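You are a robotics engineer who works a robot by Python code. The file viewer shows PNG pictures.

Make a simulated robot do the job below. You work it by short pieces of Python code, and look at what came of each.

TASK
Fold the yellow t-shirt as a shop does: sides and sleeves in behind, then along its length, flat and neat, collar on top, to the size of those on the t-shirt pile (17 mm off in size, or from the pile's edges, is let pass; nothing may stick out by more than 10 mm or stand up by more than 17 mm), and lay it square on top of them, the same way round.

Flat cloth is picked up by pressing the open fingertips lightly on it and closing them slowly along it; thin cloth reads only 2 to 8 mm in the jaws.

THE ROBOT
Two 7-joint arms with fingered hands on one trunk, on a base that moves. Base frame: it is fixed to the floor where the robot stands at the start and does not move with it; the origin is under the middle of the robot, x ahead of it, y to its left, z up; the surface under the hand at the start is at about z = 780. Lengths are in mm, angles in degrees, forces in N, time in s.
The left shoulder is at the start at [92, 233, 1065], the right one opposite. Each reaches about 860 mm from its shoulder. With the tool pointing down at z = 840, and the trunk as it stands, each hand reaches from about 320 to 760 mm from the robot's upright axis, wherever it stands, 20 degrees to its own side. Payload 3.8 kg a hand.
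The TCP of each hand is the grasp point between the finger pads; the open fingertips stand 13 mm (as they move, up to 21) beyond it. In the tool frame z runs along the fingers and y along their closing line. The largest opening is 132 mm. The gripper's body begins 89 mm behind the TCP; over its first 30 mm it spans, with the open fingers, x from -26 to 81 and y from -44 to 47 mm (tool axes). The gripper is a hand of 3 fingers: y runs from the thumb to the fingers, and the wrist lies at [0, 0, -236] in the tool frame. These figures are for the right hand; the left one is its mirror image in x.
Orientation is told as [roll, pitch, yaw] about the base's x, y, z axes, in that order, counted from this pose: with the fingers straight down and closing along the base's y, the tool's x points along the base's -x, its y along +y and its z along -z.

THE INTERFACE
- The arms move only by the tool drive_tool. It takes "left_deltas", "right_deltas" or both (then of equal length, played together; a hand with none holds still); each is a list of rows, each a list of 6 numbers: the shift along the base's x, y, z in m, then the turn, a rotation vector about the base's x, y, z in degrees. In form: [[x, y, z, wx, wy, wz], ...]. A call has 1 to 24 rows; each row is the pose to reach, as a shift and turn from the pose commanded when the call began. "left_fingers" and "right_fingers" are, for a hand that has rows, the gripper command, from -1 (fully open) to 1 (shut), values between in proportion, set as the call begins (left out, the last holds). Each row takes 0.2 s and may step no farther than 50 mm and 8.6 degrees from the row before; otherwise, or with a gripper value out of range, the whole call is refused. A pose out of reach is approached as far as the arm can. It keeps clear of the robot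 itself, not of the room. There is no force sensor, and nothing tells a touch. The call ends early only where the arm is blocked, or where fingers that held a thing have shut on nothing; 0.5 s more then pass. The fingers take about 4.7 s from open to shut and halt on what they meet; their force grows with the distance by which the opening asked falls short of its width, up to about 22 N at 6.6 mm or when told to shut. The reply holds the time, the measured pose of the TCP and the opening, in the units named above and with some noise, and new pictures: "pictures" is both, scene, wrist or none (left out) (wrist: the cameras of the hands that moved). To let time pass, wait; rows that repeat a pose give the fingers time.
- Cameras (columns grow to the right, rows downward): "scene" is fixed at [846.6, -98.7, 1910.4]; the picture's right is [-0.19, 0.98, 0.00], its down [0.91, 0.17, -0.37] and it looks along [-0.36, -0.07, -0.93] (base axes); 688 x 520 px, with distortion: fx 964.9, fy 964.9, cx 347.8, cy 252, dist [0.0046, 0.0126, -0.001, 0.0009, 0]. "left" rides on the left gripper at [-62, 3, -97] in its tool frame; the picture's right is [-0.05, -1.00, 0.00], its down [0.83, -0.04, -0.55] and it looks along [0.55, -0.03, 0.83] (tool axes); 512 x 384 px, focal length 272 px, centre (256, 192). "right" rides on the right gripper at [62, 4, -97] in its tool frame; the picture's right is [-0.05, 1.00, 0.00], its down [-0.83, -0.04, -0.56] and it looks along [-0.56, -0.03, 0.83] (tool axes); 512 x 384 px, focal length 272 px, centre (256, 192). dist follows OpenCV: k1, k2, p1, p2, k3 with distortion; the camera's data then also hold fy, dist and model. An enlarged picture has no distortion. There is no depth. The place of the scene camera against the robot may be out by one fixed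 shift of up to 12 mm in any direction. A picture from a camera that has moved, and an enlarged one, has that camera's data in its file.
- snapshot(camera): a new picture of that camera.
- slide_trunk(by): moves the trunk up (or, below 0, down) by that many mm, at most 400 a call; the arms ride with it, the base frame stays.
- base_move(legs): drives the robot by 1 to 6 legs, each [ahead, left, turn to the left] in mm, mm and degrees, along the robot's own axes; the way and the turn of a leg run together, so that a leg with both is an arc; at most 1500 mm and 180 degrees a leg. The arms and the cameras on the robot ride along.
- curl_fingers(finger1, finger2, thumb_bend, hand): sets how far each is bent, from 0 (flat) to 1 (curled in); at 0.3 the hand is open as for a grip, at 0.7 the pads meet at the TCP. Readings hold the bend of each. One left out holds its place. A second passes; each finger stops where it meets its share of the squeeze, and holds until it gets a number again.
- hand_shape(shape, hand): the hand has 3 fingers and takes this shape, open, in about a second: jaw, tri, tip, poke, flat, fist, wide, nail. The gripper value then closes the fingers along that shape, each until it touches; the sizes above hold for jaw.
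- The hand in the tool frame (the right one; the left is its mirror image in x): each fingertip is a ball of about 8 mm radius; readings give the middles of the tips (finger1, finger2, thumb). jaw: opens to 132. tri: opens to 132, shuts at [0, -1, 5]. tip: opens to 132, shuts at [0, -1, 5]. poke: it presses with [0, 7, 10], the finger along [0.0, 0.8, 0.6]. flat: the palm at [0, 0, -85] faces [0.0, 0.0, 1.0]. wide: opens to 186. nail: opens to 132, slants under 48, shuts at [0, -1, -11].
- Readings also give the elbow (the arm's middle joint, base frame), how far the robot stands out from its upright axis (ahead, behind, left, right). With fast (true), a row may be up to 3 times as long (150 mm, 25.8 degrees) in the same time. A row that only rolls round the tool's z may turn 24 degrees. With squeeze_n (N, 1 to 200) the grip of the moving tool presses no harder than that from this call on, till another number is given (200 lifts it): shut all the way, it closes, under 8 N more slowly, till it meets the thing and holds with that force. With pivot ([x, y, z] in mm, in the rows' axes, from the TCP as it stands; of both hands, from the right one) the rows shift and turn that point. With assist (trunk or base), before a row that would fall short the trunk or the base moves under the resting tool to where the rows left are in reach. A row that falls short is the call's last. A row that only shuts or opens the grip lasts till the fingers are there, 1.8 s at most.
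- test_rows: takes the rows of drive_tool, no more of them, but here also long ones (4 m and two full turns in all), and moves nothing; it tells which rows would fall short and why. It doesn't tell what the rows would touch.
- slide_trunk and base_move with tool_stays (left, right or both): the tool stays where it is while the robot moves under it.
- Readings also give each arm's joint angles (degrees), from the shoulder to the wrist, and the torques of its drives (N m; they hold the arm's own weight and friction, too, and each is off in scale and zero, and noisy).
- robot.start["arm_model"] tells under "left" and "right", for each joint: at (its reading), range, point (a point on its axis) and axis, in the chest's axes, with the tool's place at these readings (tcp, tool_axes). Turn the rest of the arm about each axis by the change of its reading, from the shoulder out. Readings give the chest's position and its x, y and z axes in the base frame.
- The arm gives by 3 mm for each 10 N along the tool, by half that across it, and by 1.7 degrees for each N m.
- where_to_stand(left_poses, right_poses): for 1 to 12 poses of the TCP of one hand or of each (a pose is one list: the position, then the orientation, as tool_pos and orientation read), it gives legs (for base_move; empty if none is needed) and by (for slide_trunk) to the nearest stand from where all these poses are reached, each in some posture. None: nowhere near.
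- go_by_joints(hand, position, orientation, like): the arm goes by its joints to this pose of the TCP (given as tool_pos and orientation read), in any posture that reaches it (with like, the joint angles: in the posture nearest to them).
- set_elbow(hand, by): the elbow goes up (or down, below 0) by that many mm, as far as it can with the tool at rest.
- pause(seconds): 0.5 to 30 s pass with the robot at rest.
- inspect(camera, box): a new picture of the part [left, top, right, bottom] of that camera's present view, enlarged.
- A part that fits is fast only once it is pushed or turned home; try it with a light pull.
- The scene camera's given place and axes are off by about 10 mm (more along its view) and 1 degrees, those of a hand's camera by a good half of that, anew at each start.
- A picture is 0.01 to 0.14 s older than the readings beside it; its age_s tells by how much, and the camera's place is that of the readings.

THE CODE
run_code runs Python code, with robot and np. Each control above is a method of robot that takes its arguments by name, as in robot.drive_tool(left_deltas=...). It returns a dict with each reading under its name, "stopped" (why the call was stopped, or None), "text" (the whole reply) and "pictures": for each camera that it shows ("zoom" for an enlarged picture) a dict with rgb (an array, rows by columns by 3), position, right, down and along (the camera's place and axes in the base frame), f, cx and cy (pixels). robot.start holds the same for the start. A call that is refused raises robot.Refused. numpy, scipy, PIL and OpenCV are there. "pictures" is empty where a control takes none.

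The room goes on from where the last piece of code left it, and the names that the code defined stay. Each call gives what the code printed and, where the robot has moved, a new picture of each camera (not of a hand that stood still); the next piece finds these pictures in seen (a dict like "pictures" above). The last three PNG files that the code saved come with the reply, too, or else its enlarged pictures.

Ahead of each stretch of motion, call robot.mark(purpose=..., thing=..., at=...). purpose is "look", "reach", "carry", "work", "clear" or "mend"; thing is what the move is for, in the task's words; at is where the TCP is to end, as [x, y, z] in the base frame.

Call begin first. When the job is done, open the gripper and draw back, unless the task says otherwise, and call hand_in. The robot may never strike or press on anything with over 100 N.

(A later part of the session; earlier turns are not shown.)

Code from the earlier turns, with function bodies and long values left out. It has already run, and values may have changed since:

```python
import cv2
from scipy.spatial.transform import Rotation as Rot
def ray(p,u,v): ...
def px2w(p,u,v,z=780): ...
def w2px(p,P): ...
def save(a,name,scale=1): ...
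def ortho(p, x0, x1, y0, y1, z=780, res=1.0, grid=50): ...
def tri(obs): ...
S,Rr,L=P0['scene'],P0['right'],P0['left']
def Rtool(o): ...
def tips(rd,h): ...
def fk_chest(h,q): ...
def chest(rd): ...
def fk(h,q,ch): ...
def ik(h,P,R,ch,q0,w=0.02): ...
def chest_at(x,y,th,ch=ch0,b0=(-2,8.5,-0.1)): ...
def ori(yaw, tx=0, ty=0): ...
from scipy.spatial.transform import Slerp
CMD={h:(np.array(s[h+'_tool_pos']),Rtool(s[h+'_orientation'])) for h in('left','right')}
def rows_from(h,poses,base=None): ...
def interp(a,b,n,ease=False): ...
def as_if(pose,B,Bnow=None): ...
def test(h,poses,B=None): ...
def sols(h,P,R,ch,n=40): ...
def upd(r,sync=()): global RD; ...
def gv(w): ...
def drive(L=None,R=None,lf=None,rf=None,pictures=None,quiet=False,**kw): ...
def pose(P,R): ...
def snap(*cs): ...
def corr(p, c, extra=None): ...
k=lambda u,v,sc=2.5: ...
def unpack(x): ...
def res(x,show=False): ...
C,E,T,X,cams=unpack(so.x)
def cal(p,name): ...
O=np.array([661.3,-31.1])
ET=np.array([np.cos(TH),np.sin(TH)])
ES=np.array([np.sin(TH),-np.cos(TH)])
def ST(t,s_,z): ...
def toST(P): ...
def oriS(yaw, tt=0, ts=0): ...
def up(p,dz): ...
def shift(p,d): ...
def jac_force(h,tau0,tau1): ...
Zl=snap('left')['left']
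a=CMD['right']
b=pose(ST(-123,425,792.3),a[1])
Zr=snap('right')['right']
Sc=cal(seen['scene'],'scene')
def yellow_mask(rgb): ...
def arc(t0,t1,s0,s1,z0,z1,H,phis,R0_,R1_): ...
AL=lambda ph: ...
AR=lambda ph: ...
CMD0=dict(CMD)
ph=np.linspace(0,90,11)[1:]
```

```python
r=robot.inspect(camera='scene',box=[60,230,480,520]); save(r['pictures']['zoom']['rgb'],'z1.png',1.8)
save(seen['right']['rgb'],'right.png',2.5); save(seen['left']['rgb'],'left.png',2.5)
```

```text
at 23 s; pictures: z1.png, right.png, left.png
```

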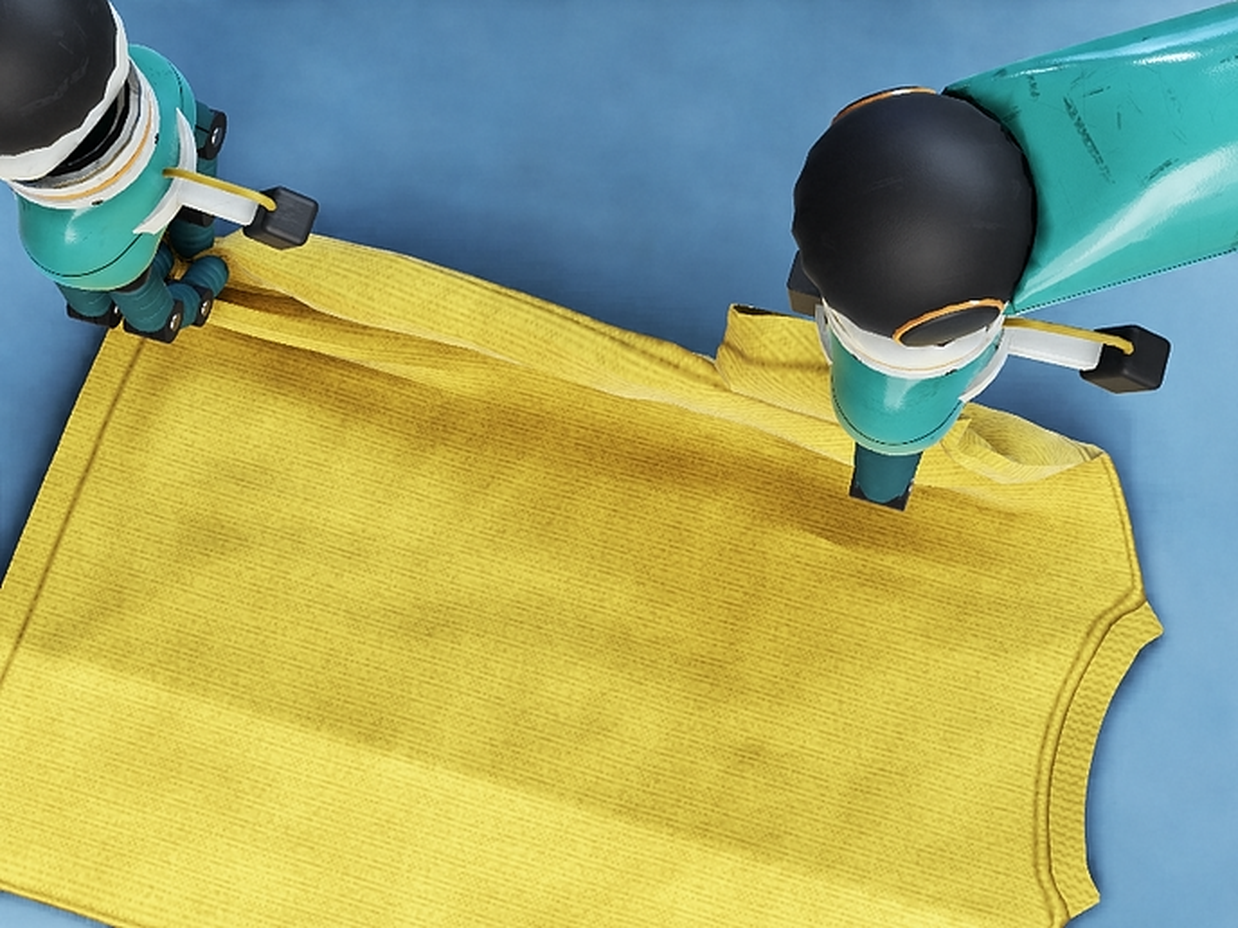

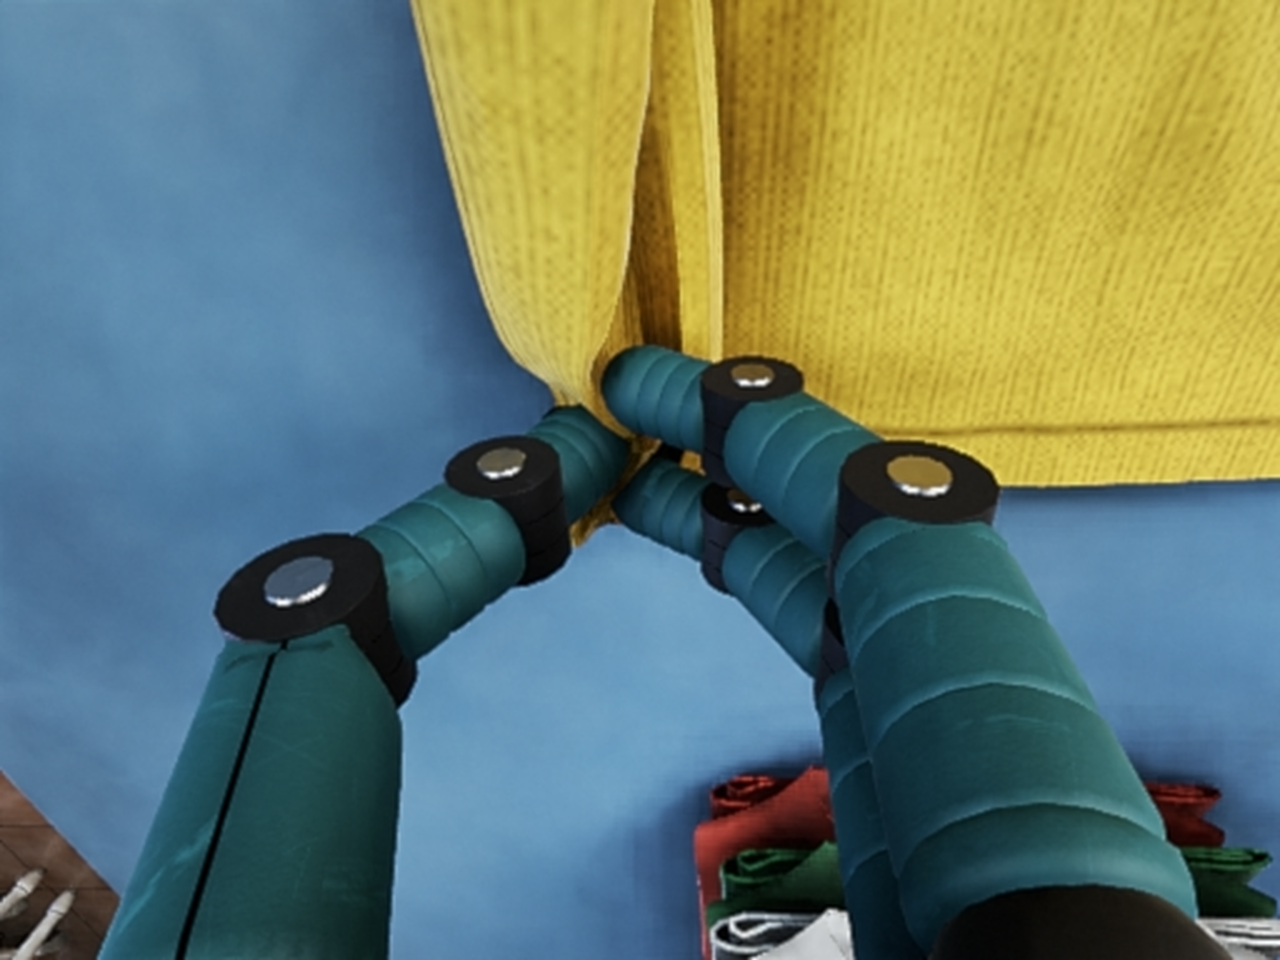

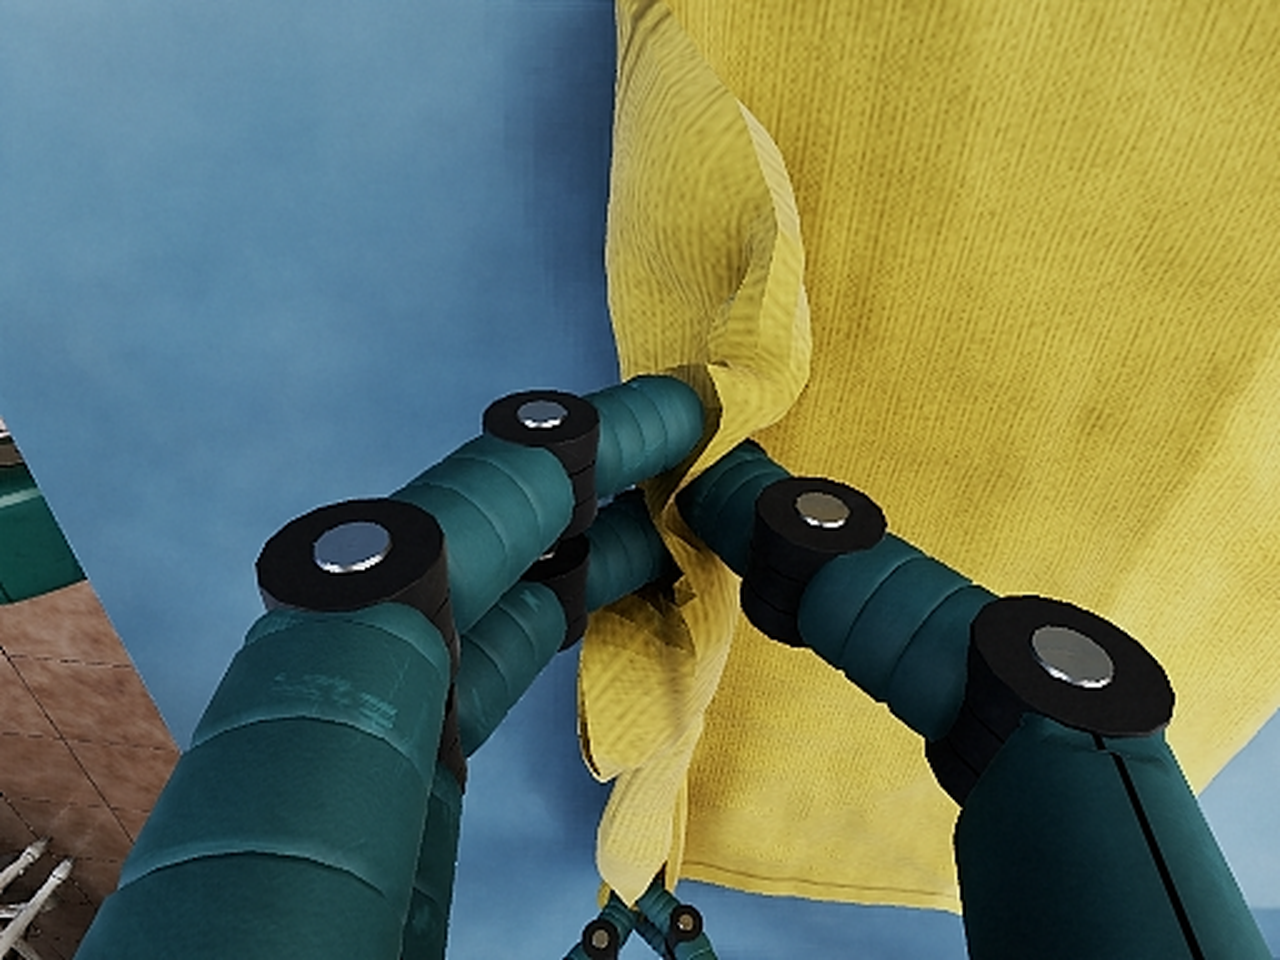

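```python
ph=np.linspace(90,180,11)[1:]
r=drive(L=AL(ph),R=AR(ph))
def orthoS(p,t0,t1,s0,s1,z=783,res=0.5,grid=20):
    ts=np.arange(t1,t0,-res); ss=np.arange(s0,s1,res)
    Tt,Ss=np.meshgrid(ts,ss,indexing='ij')
    W=O+Tt.reshape(-1,1)*ET+Ss.reshape(-1,1)*ES
    uv,d=w2px(p,np.c_[W,np.full(len(W),z)]); uv[d<=0]=-1
    m=uv.reshape(Tt.shape+(2,)).astype(np.float32)
    im=cv2.remap(p['rgb'],m[...,0],m[...,1],cv2.INTER_CUBIC).copy()
    if grid:
        ov=im.copy()
        for t in np.arange(np.ceil(t0/grid)*grid,t1,grid):
            r_=int(round((t1-t)/res)); cv2.line(ov,(0,r_),(im.shape[1],r_),(255,255,255),1)
        for s_ in np.arange(np.ceil(s0/grid)*grid,s1,grid):
            c=int(round((s_-s0)/res)); cv2.line(ov,(c,0),(c,im.shape[0]),(255,255,255),1)
        im=cv2.addWeighted(ov,0.25,im,0.75,0)
        for t in np.arange(np.ceil(t0/grid)*grid,t1,grid):
            r_=int(round((t1-t)/res)); cv2.putText(im,str(int(t)),(2,r_-2),0,0.4,(255,0,0),1)
        for s_ in np.arange(np.ceil(s0/grid)*grid,s1,grid):
            c=int(round((s_-s0)/res)); cv2.putText(im,str(int(s_)),(c+1,12),0,0.4,(255,0,0),1)
    return im
def scene_zoom(box=[10,230,480,520]):
    return cal(robot.inspect(camera='scene',box=box)['pictures']['zoom'],'scene')
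Zs=scene_zoom(); save(orthoS(Zs,-180,180,-30,490,res=0.42),'o_scene.png')
```

```text
left t 26.0 pos [657.4, -152.2, 806.2] err [-0.8  0.   0.2] ori [7.8, 0.1, 85.6] w 0.0 tips [[-11.7, 3.2, 4.7], [11.7, 3.5, 5.7], [0.0, -10.4, 4.1]] 
   q [113.5, 55.8, -85.2, 71.0, -77.0, 87.4, 39.0] tau [10.7, 8.41, 4.92, 1.61, -0.12, 0.14, -0.01]
right t 26.0 pos [556.5, -449.3, 803.1] err [-0.1  0.1  0.1] ori [-7.9, 0.0, -94.5] w 0.0 tips [[11.5, 3.5, 5.9], [-11.8, 3.9, 4.7], [-0.2, -8.2, 4.6]] 
   q [111.3, 50.9, -78.5, 89.9, 98.7, -87.9, 63.3] tau [18.98, 7.18, 5.55, -1.32, 0.09, -0.54, -0.07]
at 26 s; pictures: scene, right, left, o_scene.png
```

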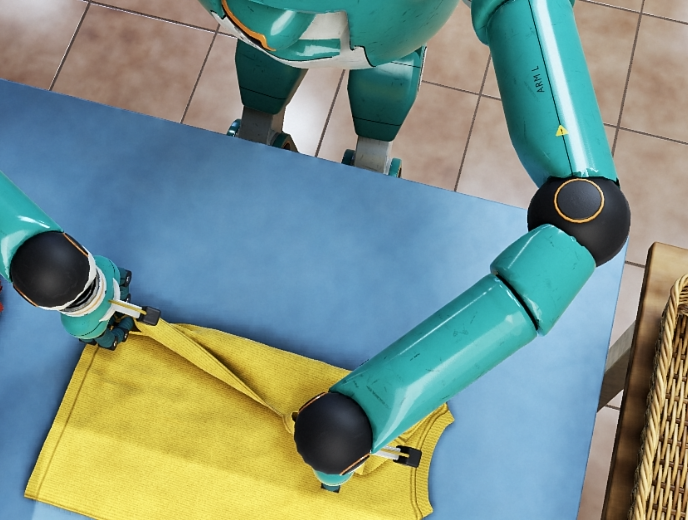

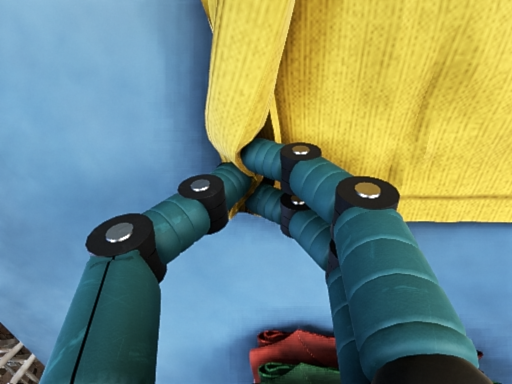

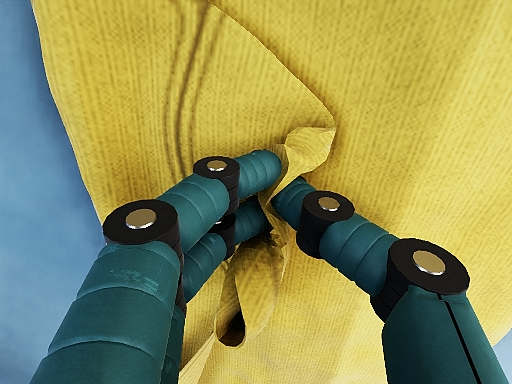

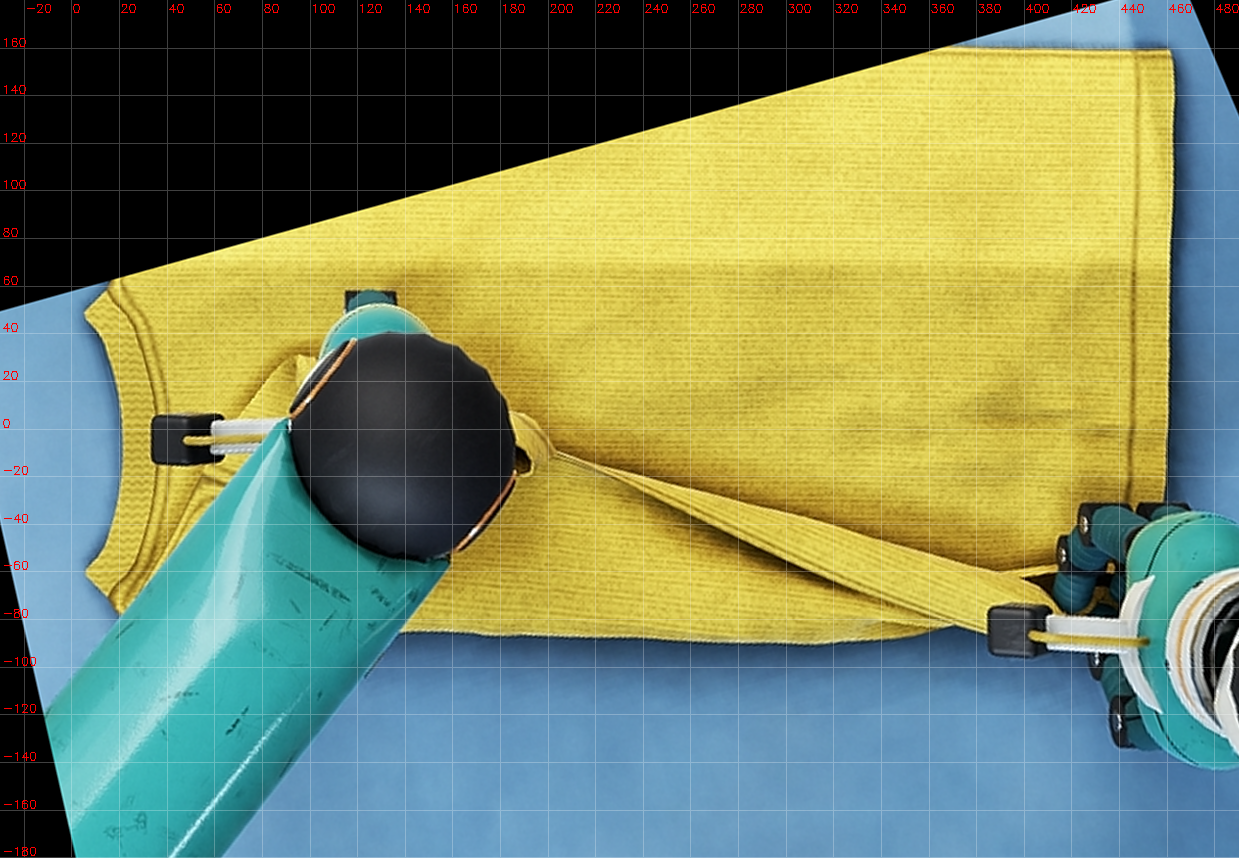

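```python
r=robot.inspect(camera='scene',box=[70,280,230,400]); save(r['pictures']['zoom']['rgb'],'z1.png',1.6)
r=robot.inspect(camera='right',box=[170,60,350,240]); save(r['pictures']['zoom']['rgb'],'z2.png',2.2)
save(seen['left']['rgb'],'left.png',2.2)
```

```text
at 26 s; pictures: z1.png, z2.png, left.png
```

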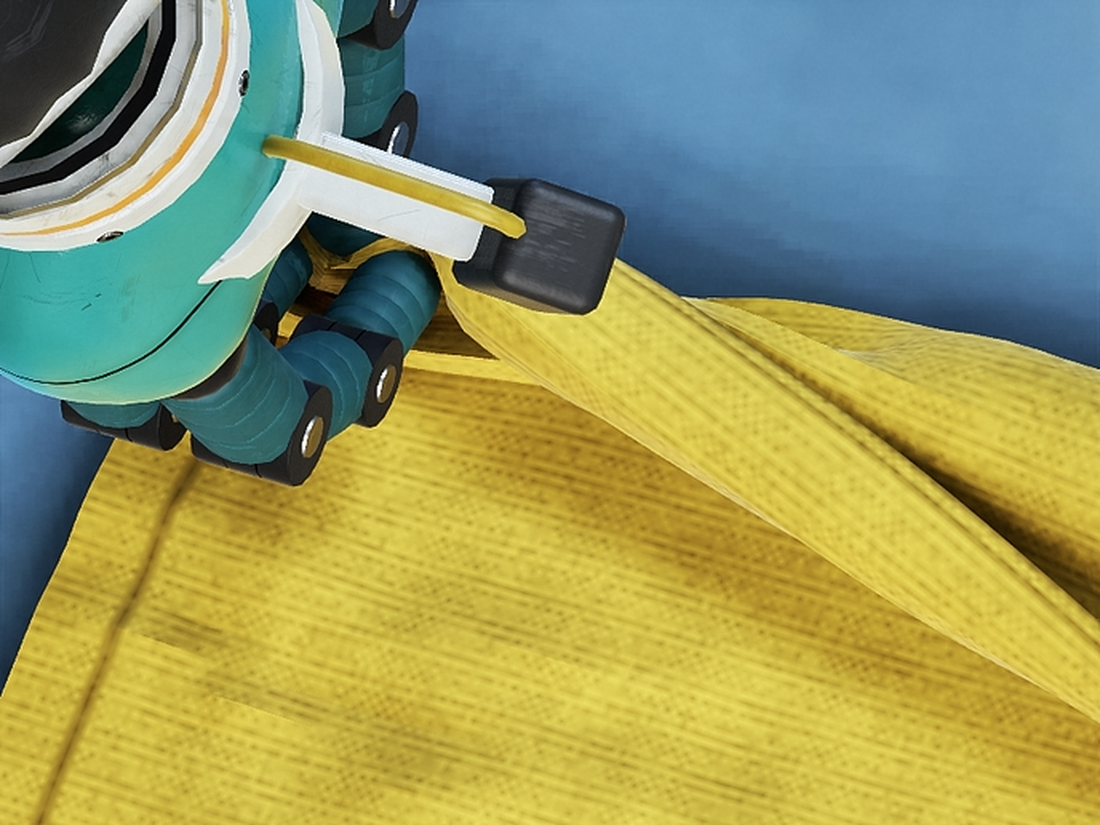

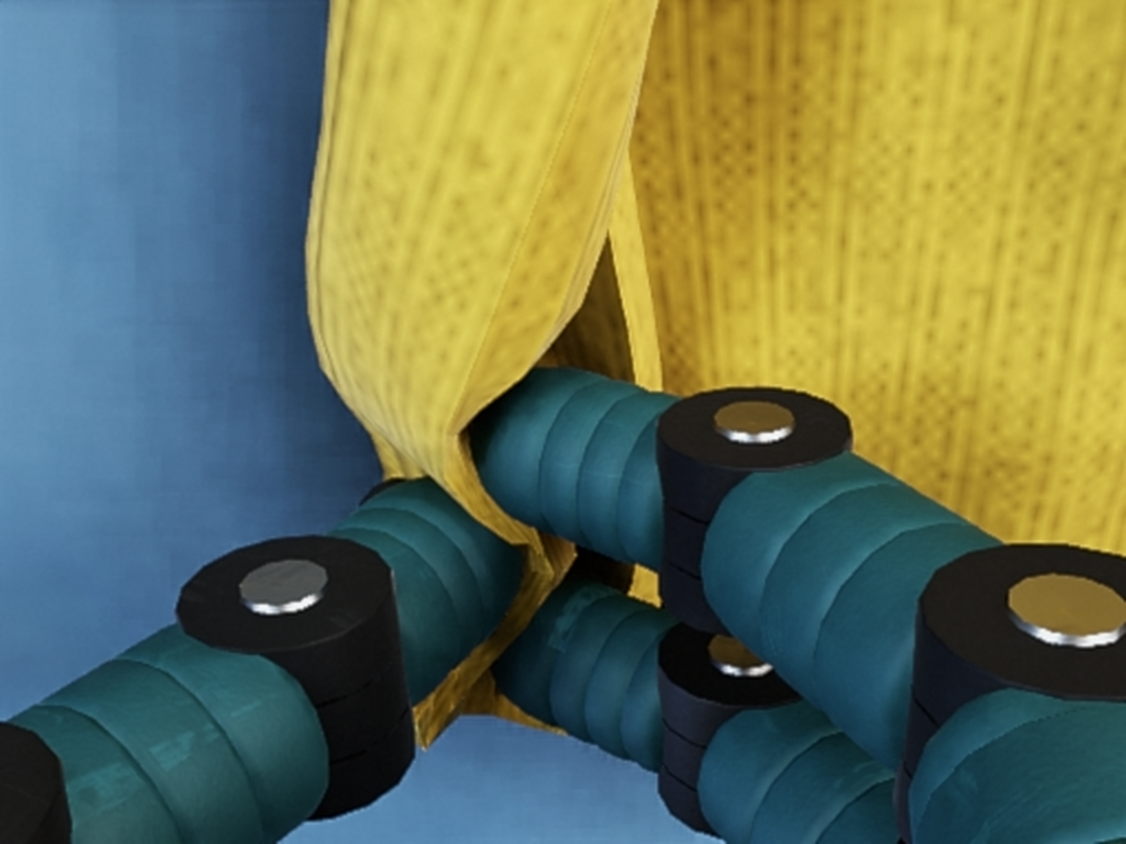

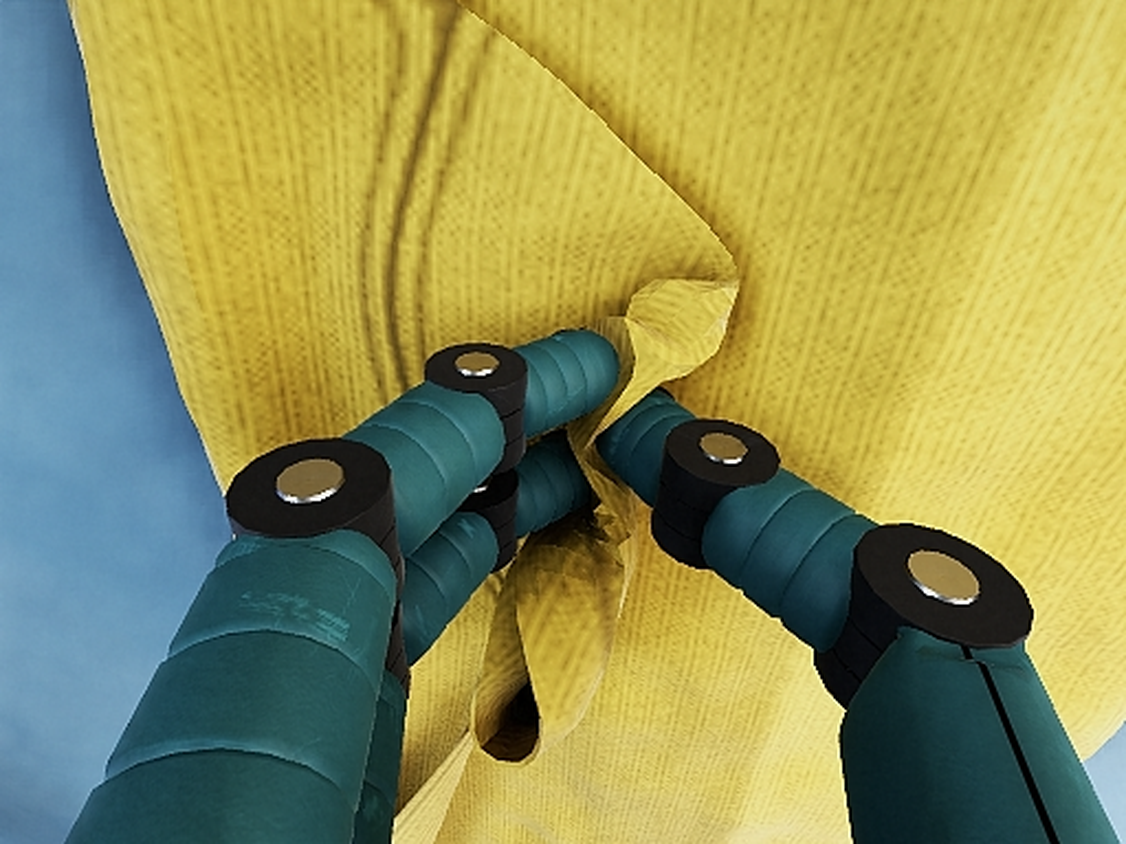

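```python
PE=dict(seen)
a=orthoS(cal(PE['left'],'left'),-130,80,0,260,z=786,res=0.35)
b=orthoS(cams['S'],-290,-80,0,260,z=781,res=0.35)
save(np.hstack([a,b[::-1]]),'z1.png')
```

```text
at 26 s; pictures: z1.png
```

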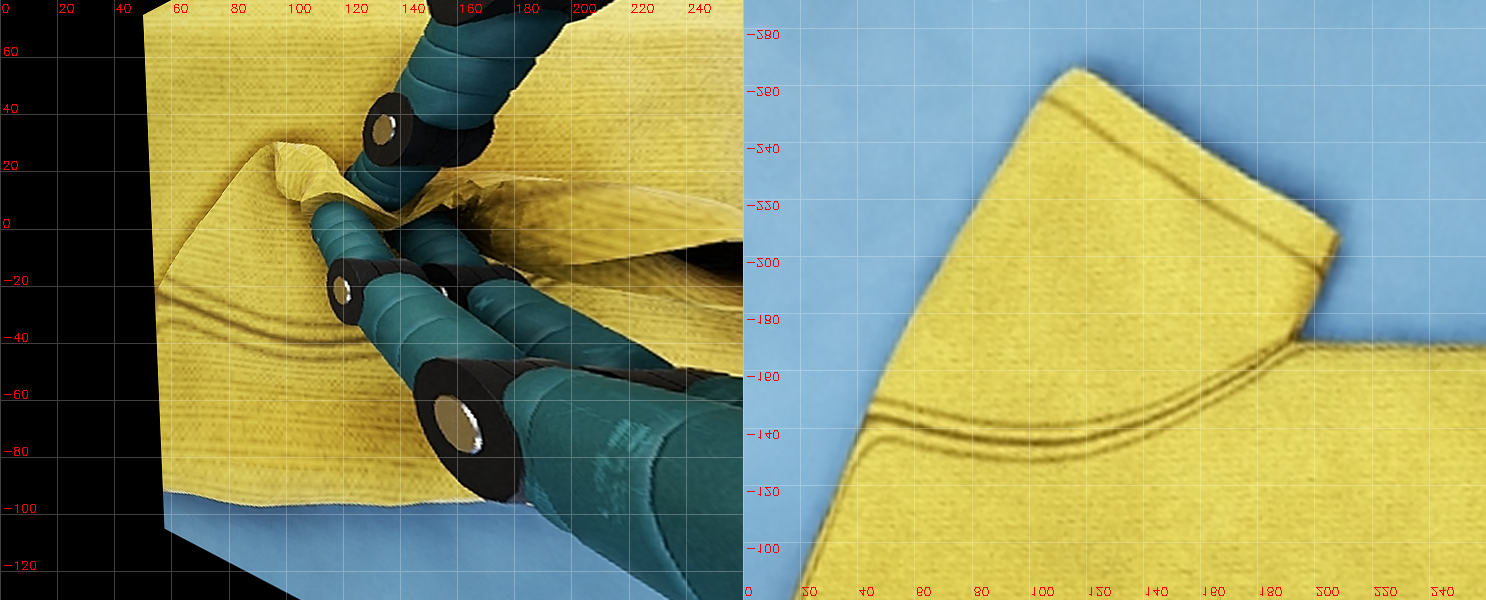

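```python
from scipy.interpolate import CubicSpline, PchipInterpolator
def through(poses,n,ease=True):
    P=np.array([p[0] for p in poses]); Rs=Rot.from_matrix([p[1] for p in poses])
    d=np.linalg.norm(np.diff(P,axis=0),axis=1)+3*np.degrees((Rs[1:]*Rs[:-1].inv()).magnitude())+1e-3
    u=np.r_[0,np.cumsum(d)]/d.sum(); f=PchipInterpolator(u,P); sl=Slerp(u/u[-1],Rs); out=[]
    for i in range(1,n+1):
        v=i/n
        if ease: v=0.55*v+0.45*(v*v*(3-2*v))
        v=min(v,1.0); out.append((f(v),sl(v).as_matrix()))
    return out
robot.mark(purpose='work',thing='yellow t-shirt, bring the near fold to its line',at=ST(-16,121,808).round().tolist())
Lp=through([CMD['left'],pose(ST(-10,121,818),oriS(90,-8)),pose(ST(-20,121,812),oriS(90,-8))],7)
Rp=through([CMD['right'],pose(ST(-90,426,818),oriS(-90,-8)),pose(ST(-106,427,824),oriS(-90,-8))],7)
r=drive(L=Lp,R=Rp)
Zs=scene_zoom(); save(orthoS(Zs,-180,180,-30,490,res=0.42),'o_scene.png')
```

```text
left t 27.9 pos [631.9, -149.7, 812.6] err [-0.4  0.6  0.6] ori [7.7, 0.1, 85.6] w 0.0 tips [[-11.7, 3.2, 4.7], [11.7, 3.5, 5.7], [0.0, -10.4, 4.1]] 
   q [113.6, 60.0, -84.7, 80.0, -77.0, 86.8, 43.8] tau [10.23, 7.01, 5.06, 0.46, -0.08, 0.25, -0.05]
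right t 27.9 pos [523.2, -448.9, 824.3] err [-0.4  0.1  0.3] ori [-7.8, 0.0, -94.5] w 0.0 tips [[11.5, 3.5, 5.9], [-11.8, 3.9, 4.7], [-0.2, -8.2, 4.6]] 
   q [112.2, 54.6, -76.9, 99.1, 100.1, -89.0, 69.3] tau [19.05, 5.84, 6.02, -1.41, 0.12, -0.51, -0.04]
at 28 s; pictures: scene, right, left, o_scene.png
```

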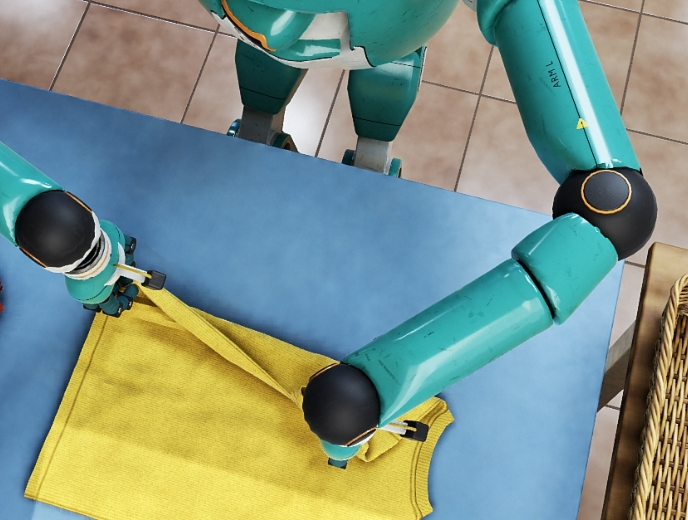

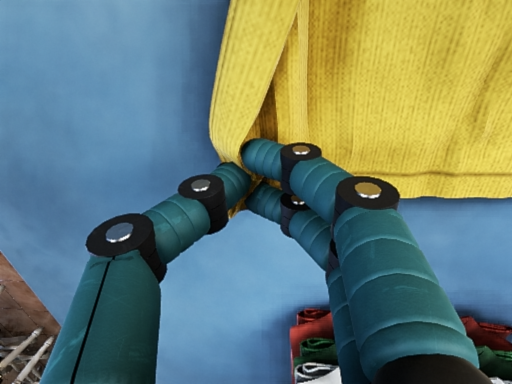

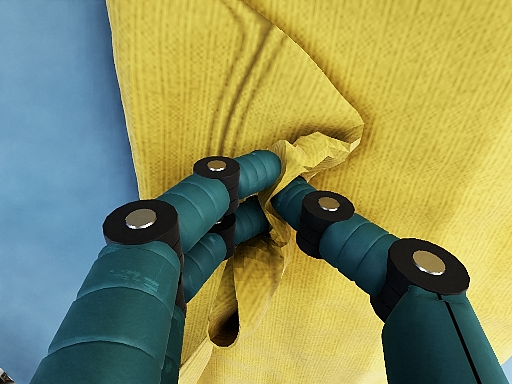

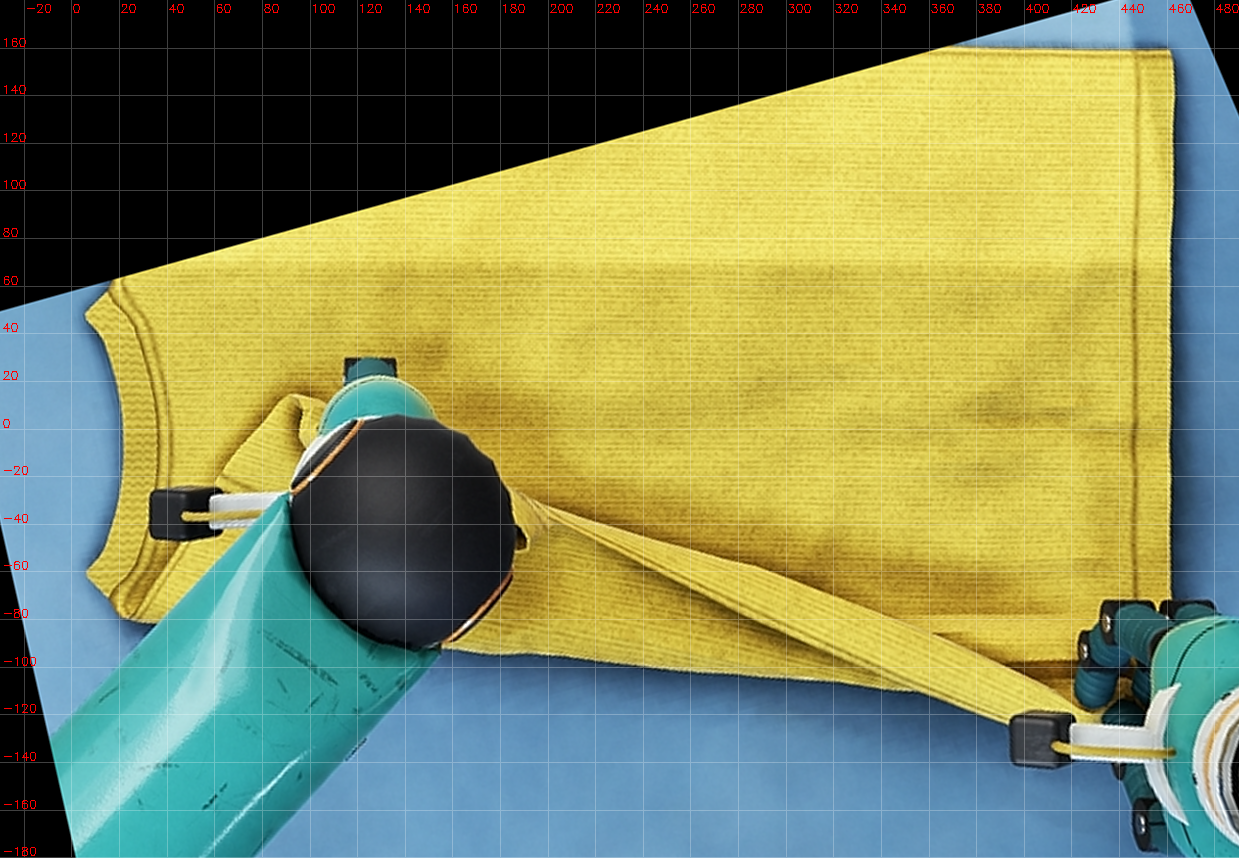

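```python
robot.mark(purpose='mend',thing='yellow t-shirt, near fold at the shoulder',at=ST(-20,121,808).round().tolist())
Lp=through([CMD['left'],pose(ST(-45,121,858),oriS(90,-6)),pose(ST(-92,121,888),oriS(90,-4))],8)
Lp+=through([Lp[-1],pose(ST(-52,121,852),oriS(90,-6)),pose(ST(-20,121,808),oriS(90,-6))],10)
Rp=through([CMD['right'],pose(ST(-112,428,826),oriS(-90,-6))],8)
Rp+=through([Rp[-1],pose(ST(-98,428,822),oriS(-90,-5)),pose(ST(-90,428,813),oriS(-90,-4))],10)
r=drive(L=Lp,R=Rp)
Zs=scene_zoom(); save(orthoS(Zs,-180,180,-30,490,res=0.42,z=788),'o_scene.png')
```

```text
left t 32.0 pos [631.5, -150.2, 808.8] err [-0.8  0.1  0.8] ori [5.7, 0.1, 85.7] w 0.0 tips [[-11.7, 3.2, 4.7], [11.7, 3.5, 5.7], [0.0, -10.4, 4.1]] 
   q [113.5, 61.3, -84.7, 82.8, -78.6, 85.0, 45.6] tau [10.1, 7.41, 5.52, 1.77, -0.11, 0.12, 0.03]
right t 32.0 pos [539.2, -451.3, 812.8] err [-0.3 -0.2 -0.2] ori [-4.0, 0.0, -94.4] w 0.0 tips [[11.5, 3.5, 5.9], [-11.8, 3.9, 4.7], [-0.2, -8.2, 4.6]] 
   q [112.5, 54.8, -78.5, 99.2, 96.4, -86.1, 69.0] tau [18.07, 6.98, 5.67, -1.41, 0.16, -0.33, -0.03]
at 32 s; pictures: scene, right, left, o_scene.png
```

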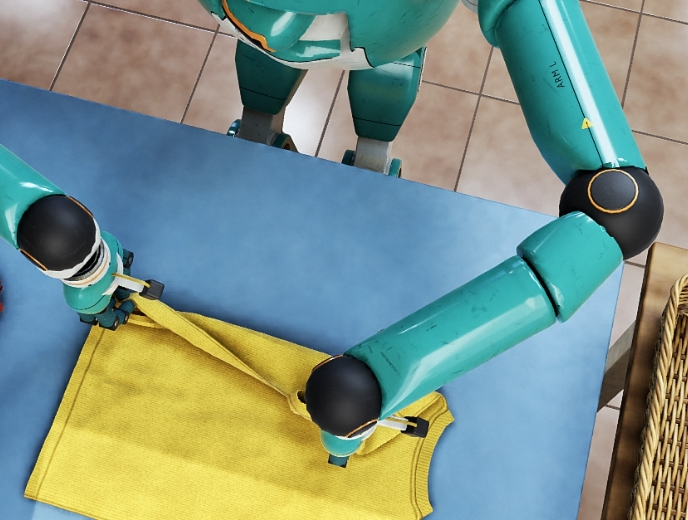

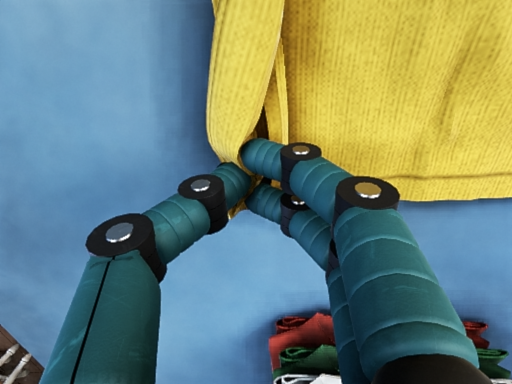

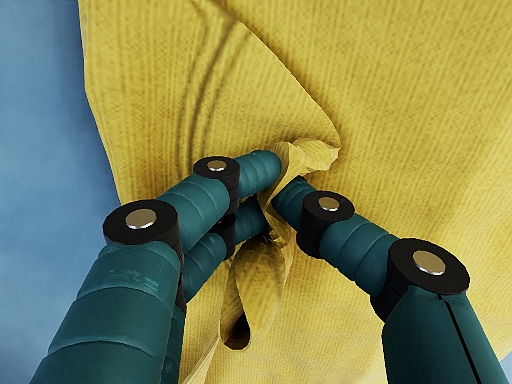

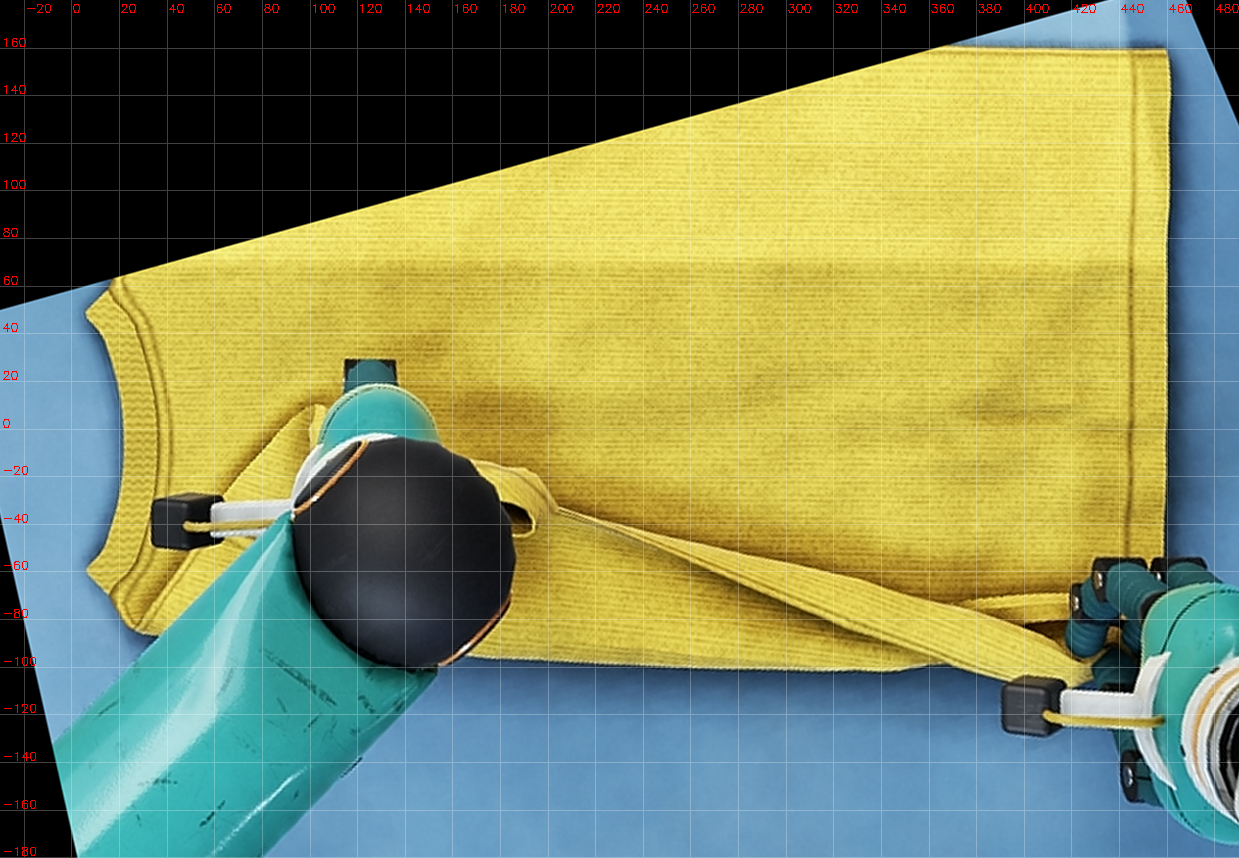

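```python
robot.mark(purpose='work',thing='yellow t-shirt, let the side flap go',at=ST(-74,428,806).round().tolist())
b=pose(ST(-74,428,806),oriS(-90,0))
r=drive(R=interp(CMD['right'],b,6),rf=gv(34))
r=robot.inspect(camera='scene',box=[60,270,320,465]); save(r['pictures']['zoom']['rgb'],'z1.png',1.6)
save(snap('right')['right']['rgb'],'right.png',2.2)
```

```text
right t 33.5 pos [555.2, -452.9, 806.6] err [-0.2 -0.6  0.6] ori [0.0, 0.1, -94.4] w 35.4 tips [[12.1, 25.7, 5.3], [-12.0, 24.6, 4.4], [0.0, -25.9, 3.8]] 
   q [112.1, 54.8, -78.9, 99.3, 92.2, -84.1, 69.4] tau [19.07, 6.07, 5.94, -0.64, -0.01, 0.01, 0.02]
at 34 s; pictures: scene, right, z1.png, right.png
```

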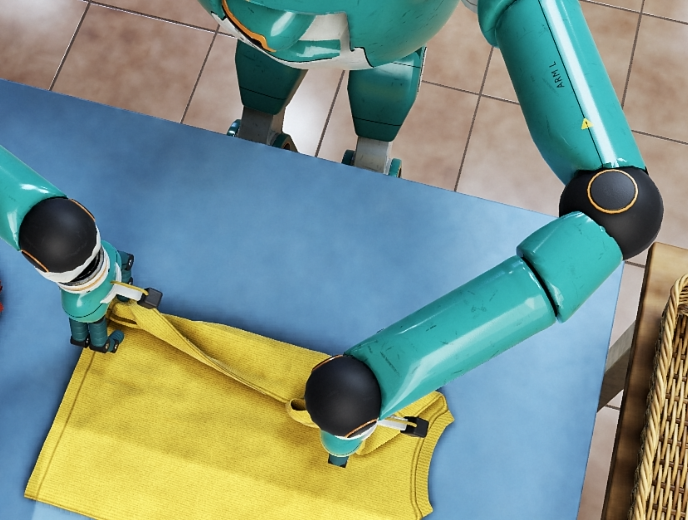

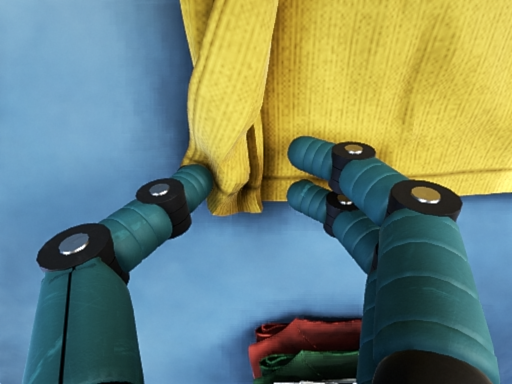

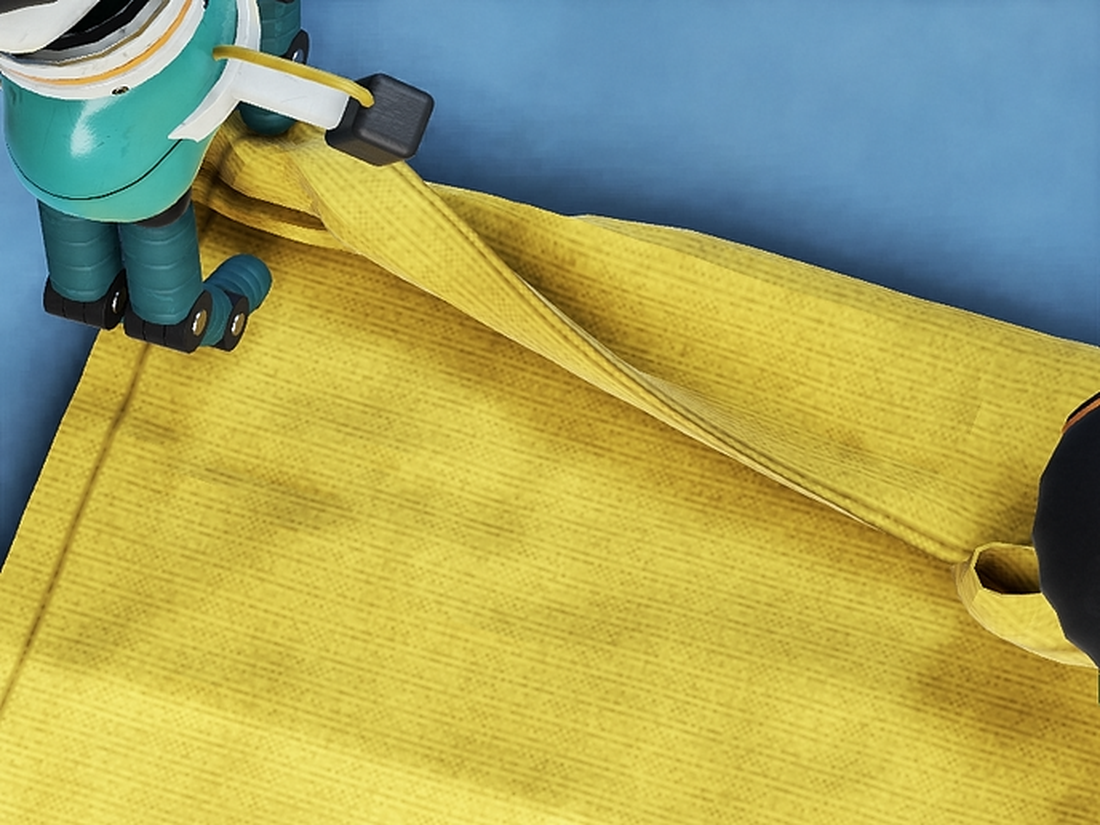

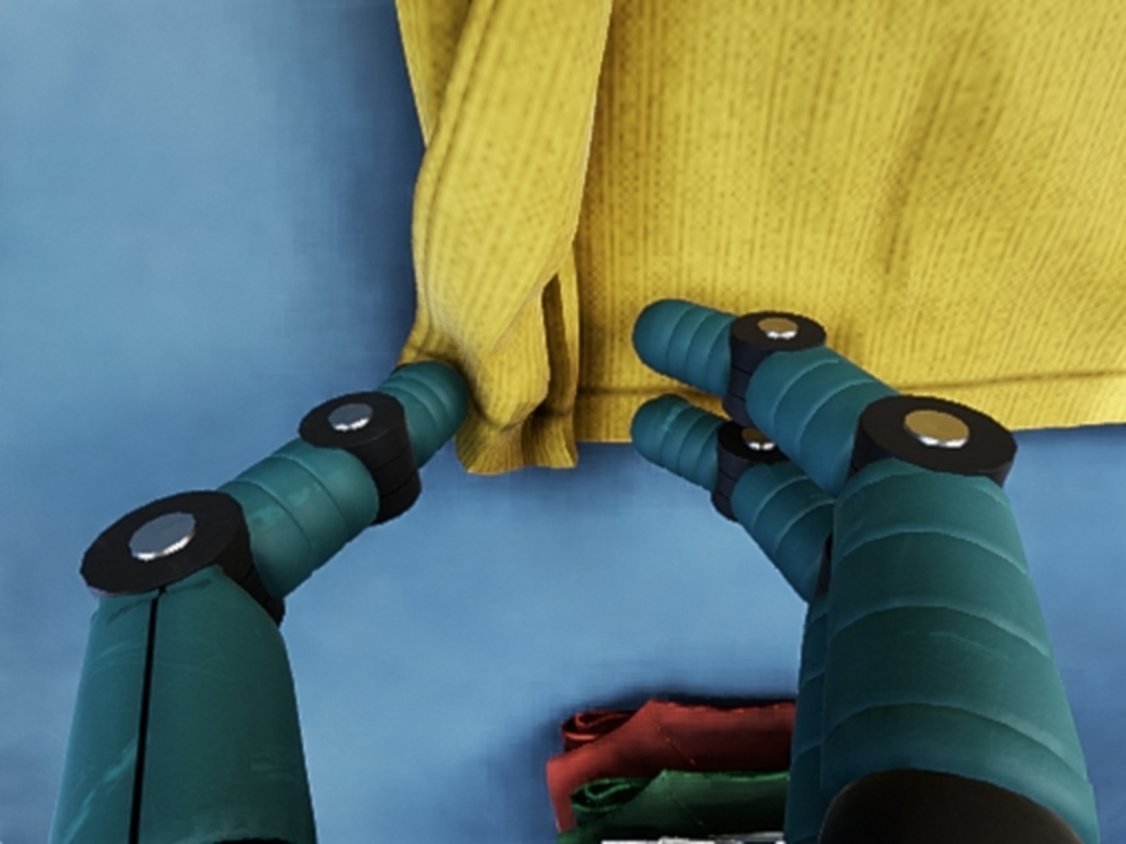

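```python
robot.mark(purpose='work',thing='yellow t-shirt, let the near sleeve go',at=ST(0,121,807).round().tolist())
b=pose(ST(0,121,807),oriS(90,0))
r=drive(L=interp(CMD['left'],b,8),lf=gv(50))
r=robot.inspect(camera='scene',box=[60,250,470,520]); save(r['pictures']['zoom']['rgb'],'z1.png',1.6)
save(snap('left')['left']['rgb'],'left.png',2.2)
```

```text
left t 35.6 pos [652.2, -151.4, 807.3] err [-0.   0.4  0.3] ori [0.2, 0.1, 85.7] w 50.7 tips [[-12.4, 33.0, 4.8], [11.9, 33.0, 5.1], [0.3, -33.5, 3.6]] 
   q [113.4, 61.6, -84.5, 83.5, -82.7, 81.1, 46.4] tau [9.93, 6.29, 5.52, 1.94, 0.02, 0.14, 0.05]
at 36 s; pictures: scene, left, z1.png, left.png
```

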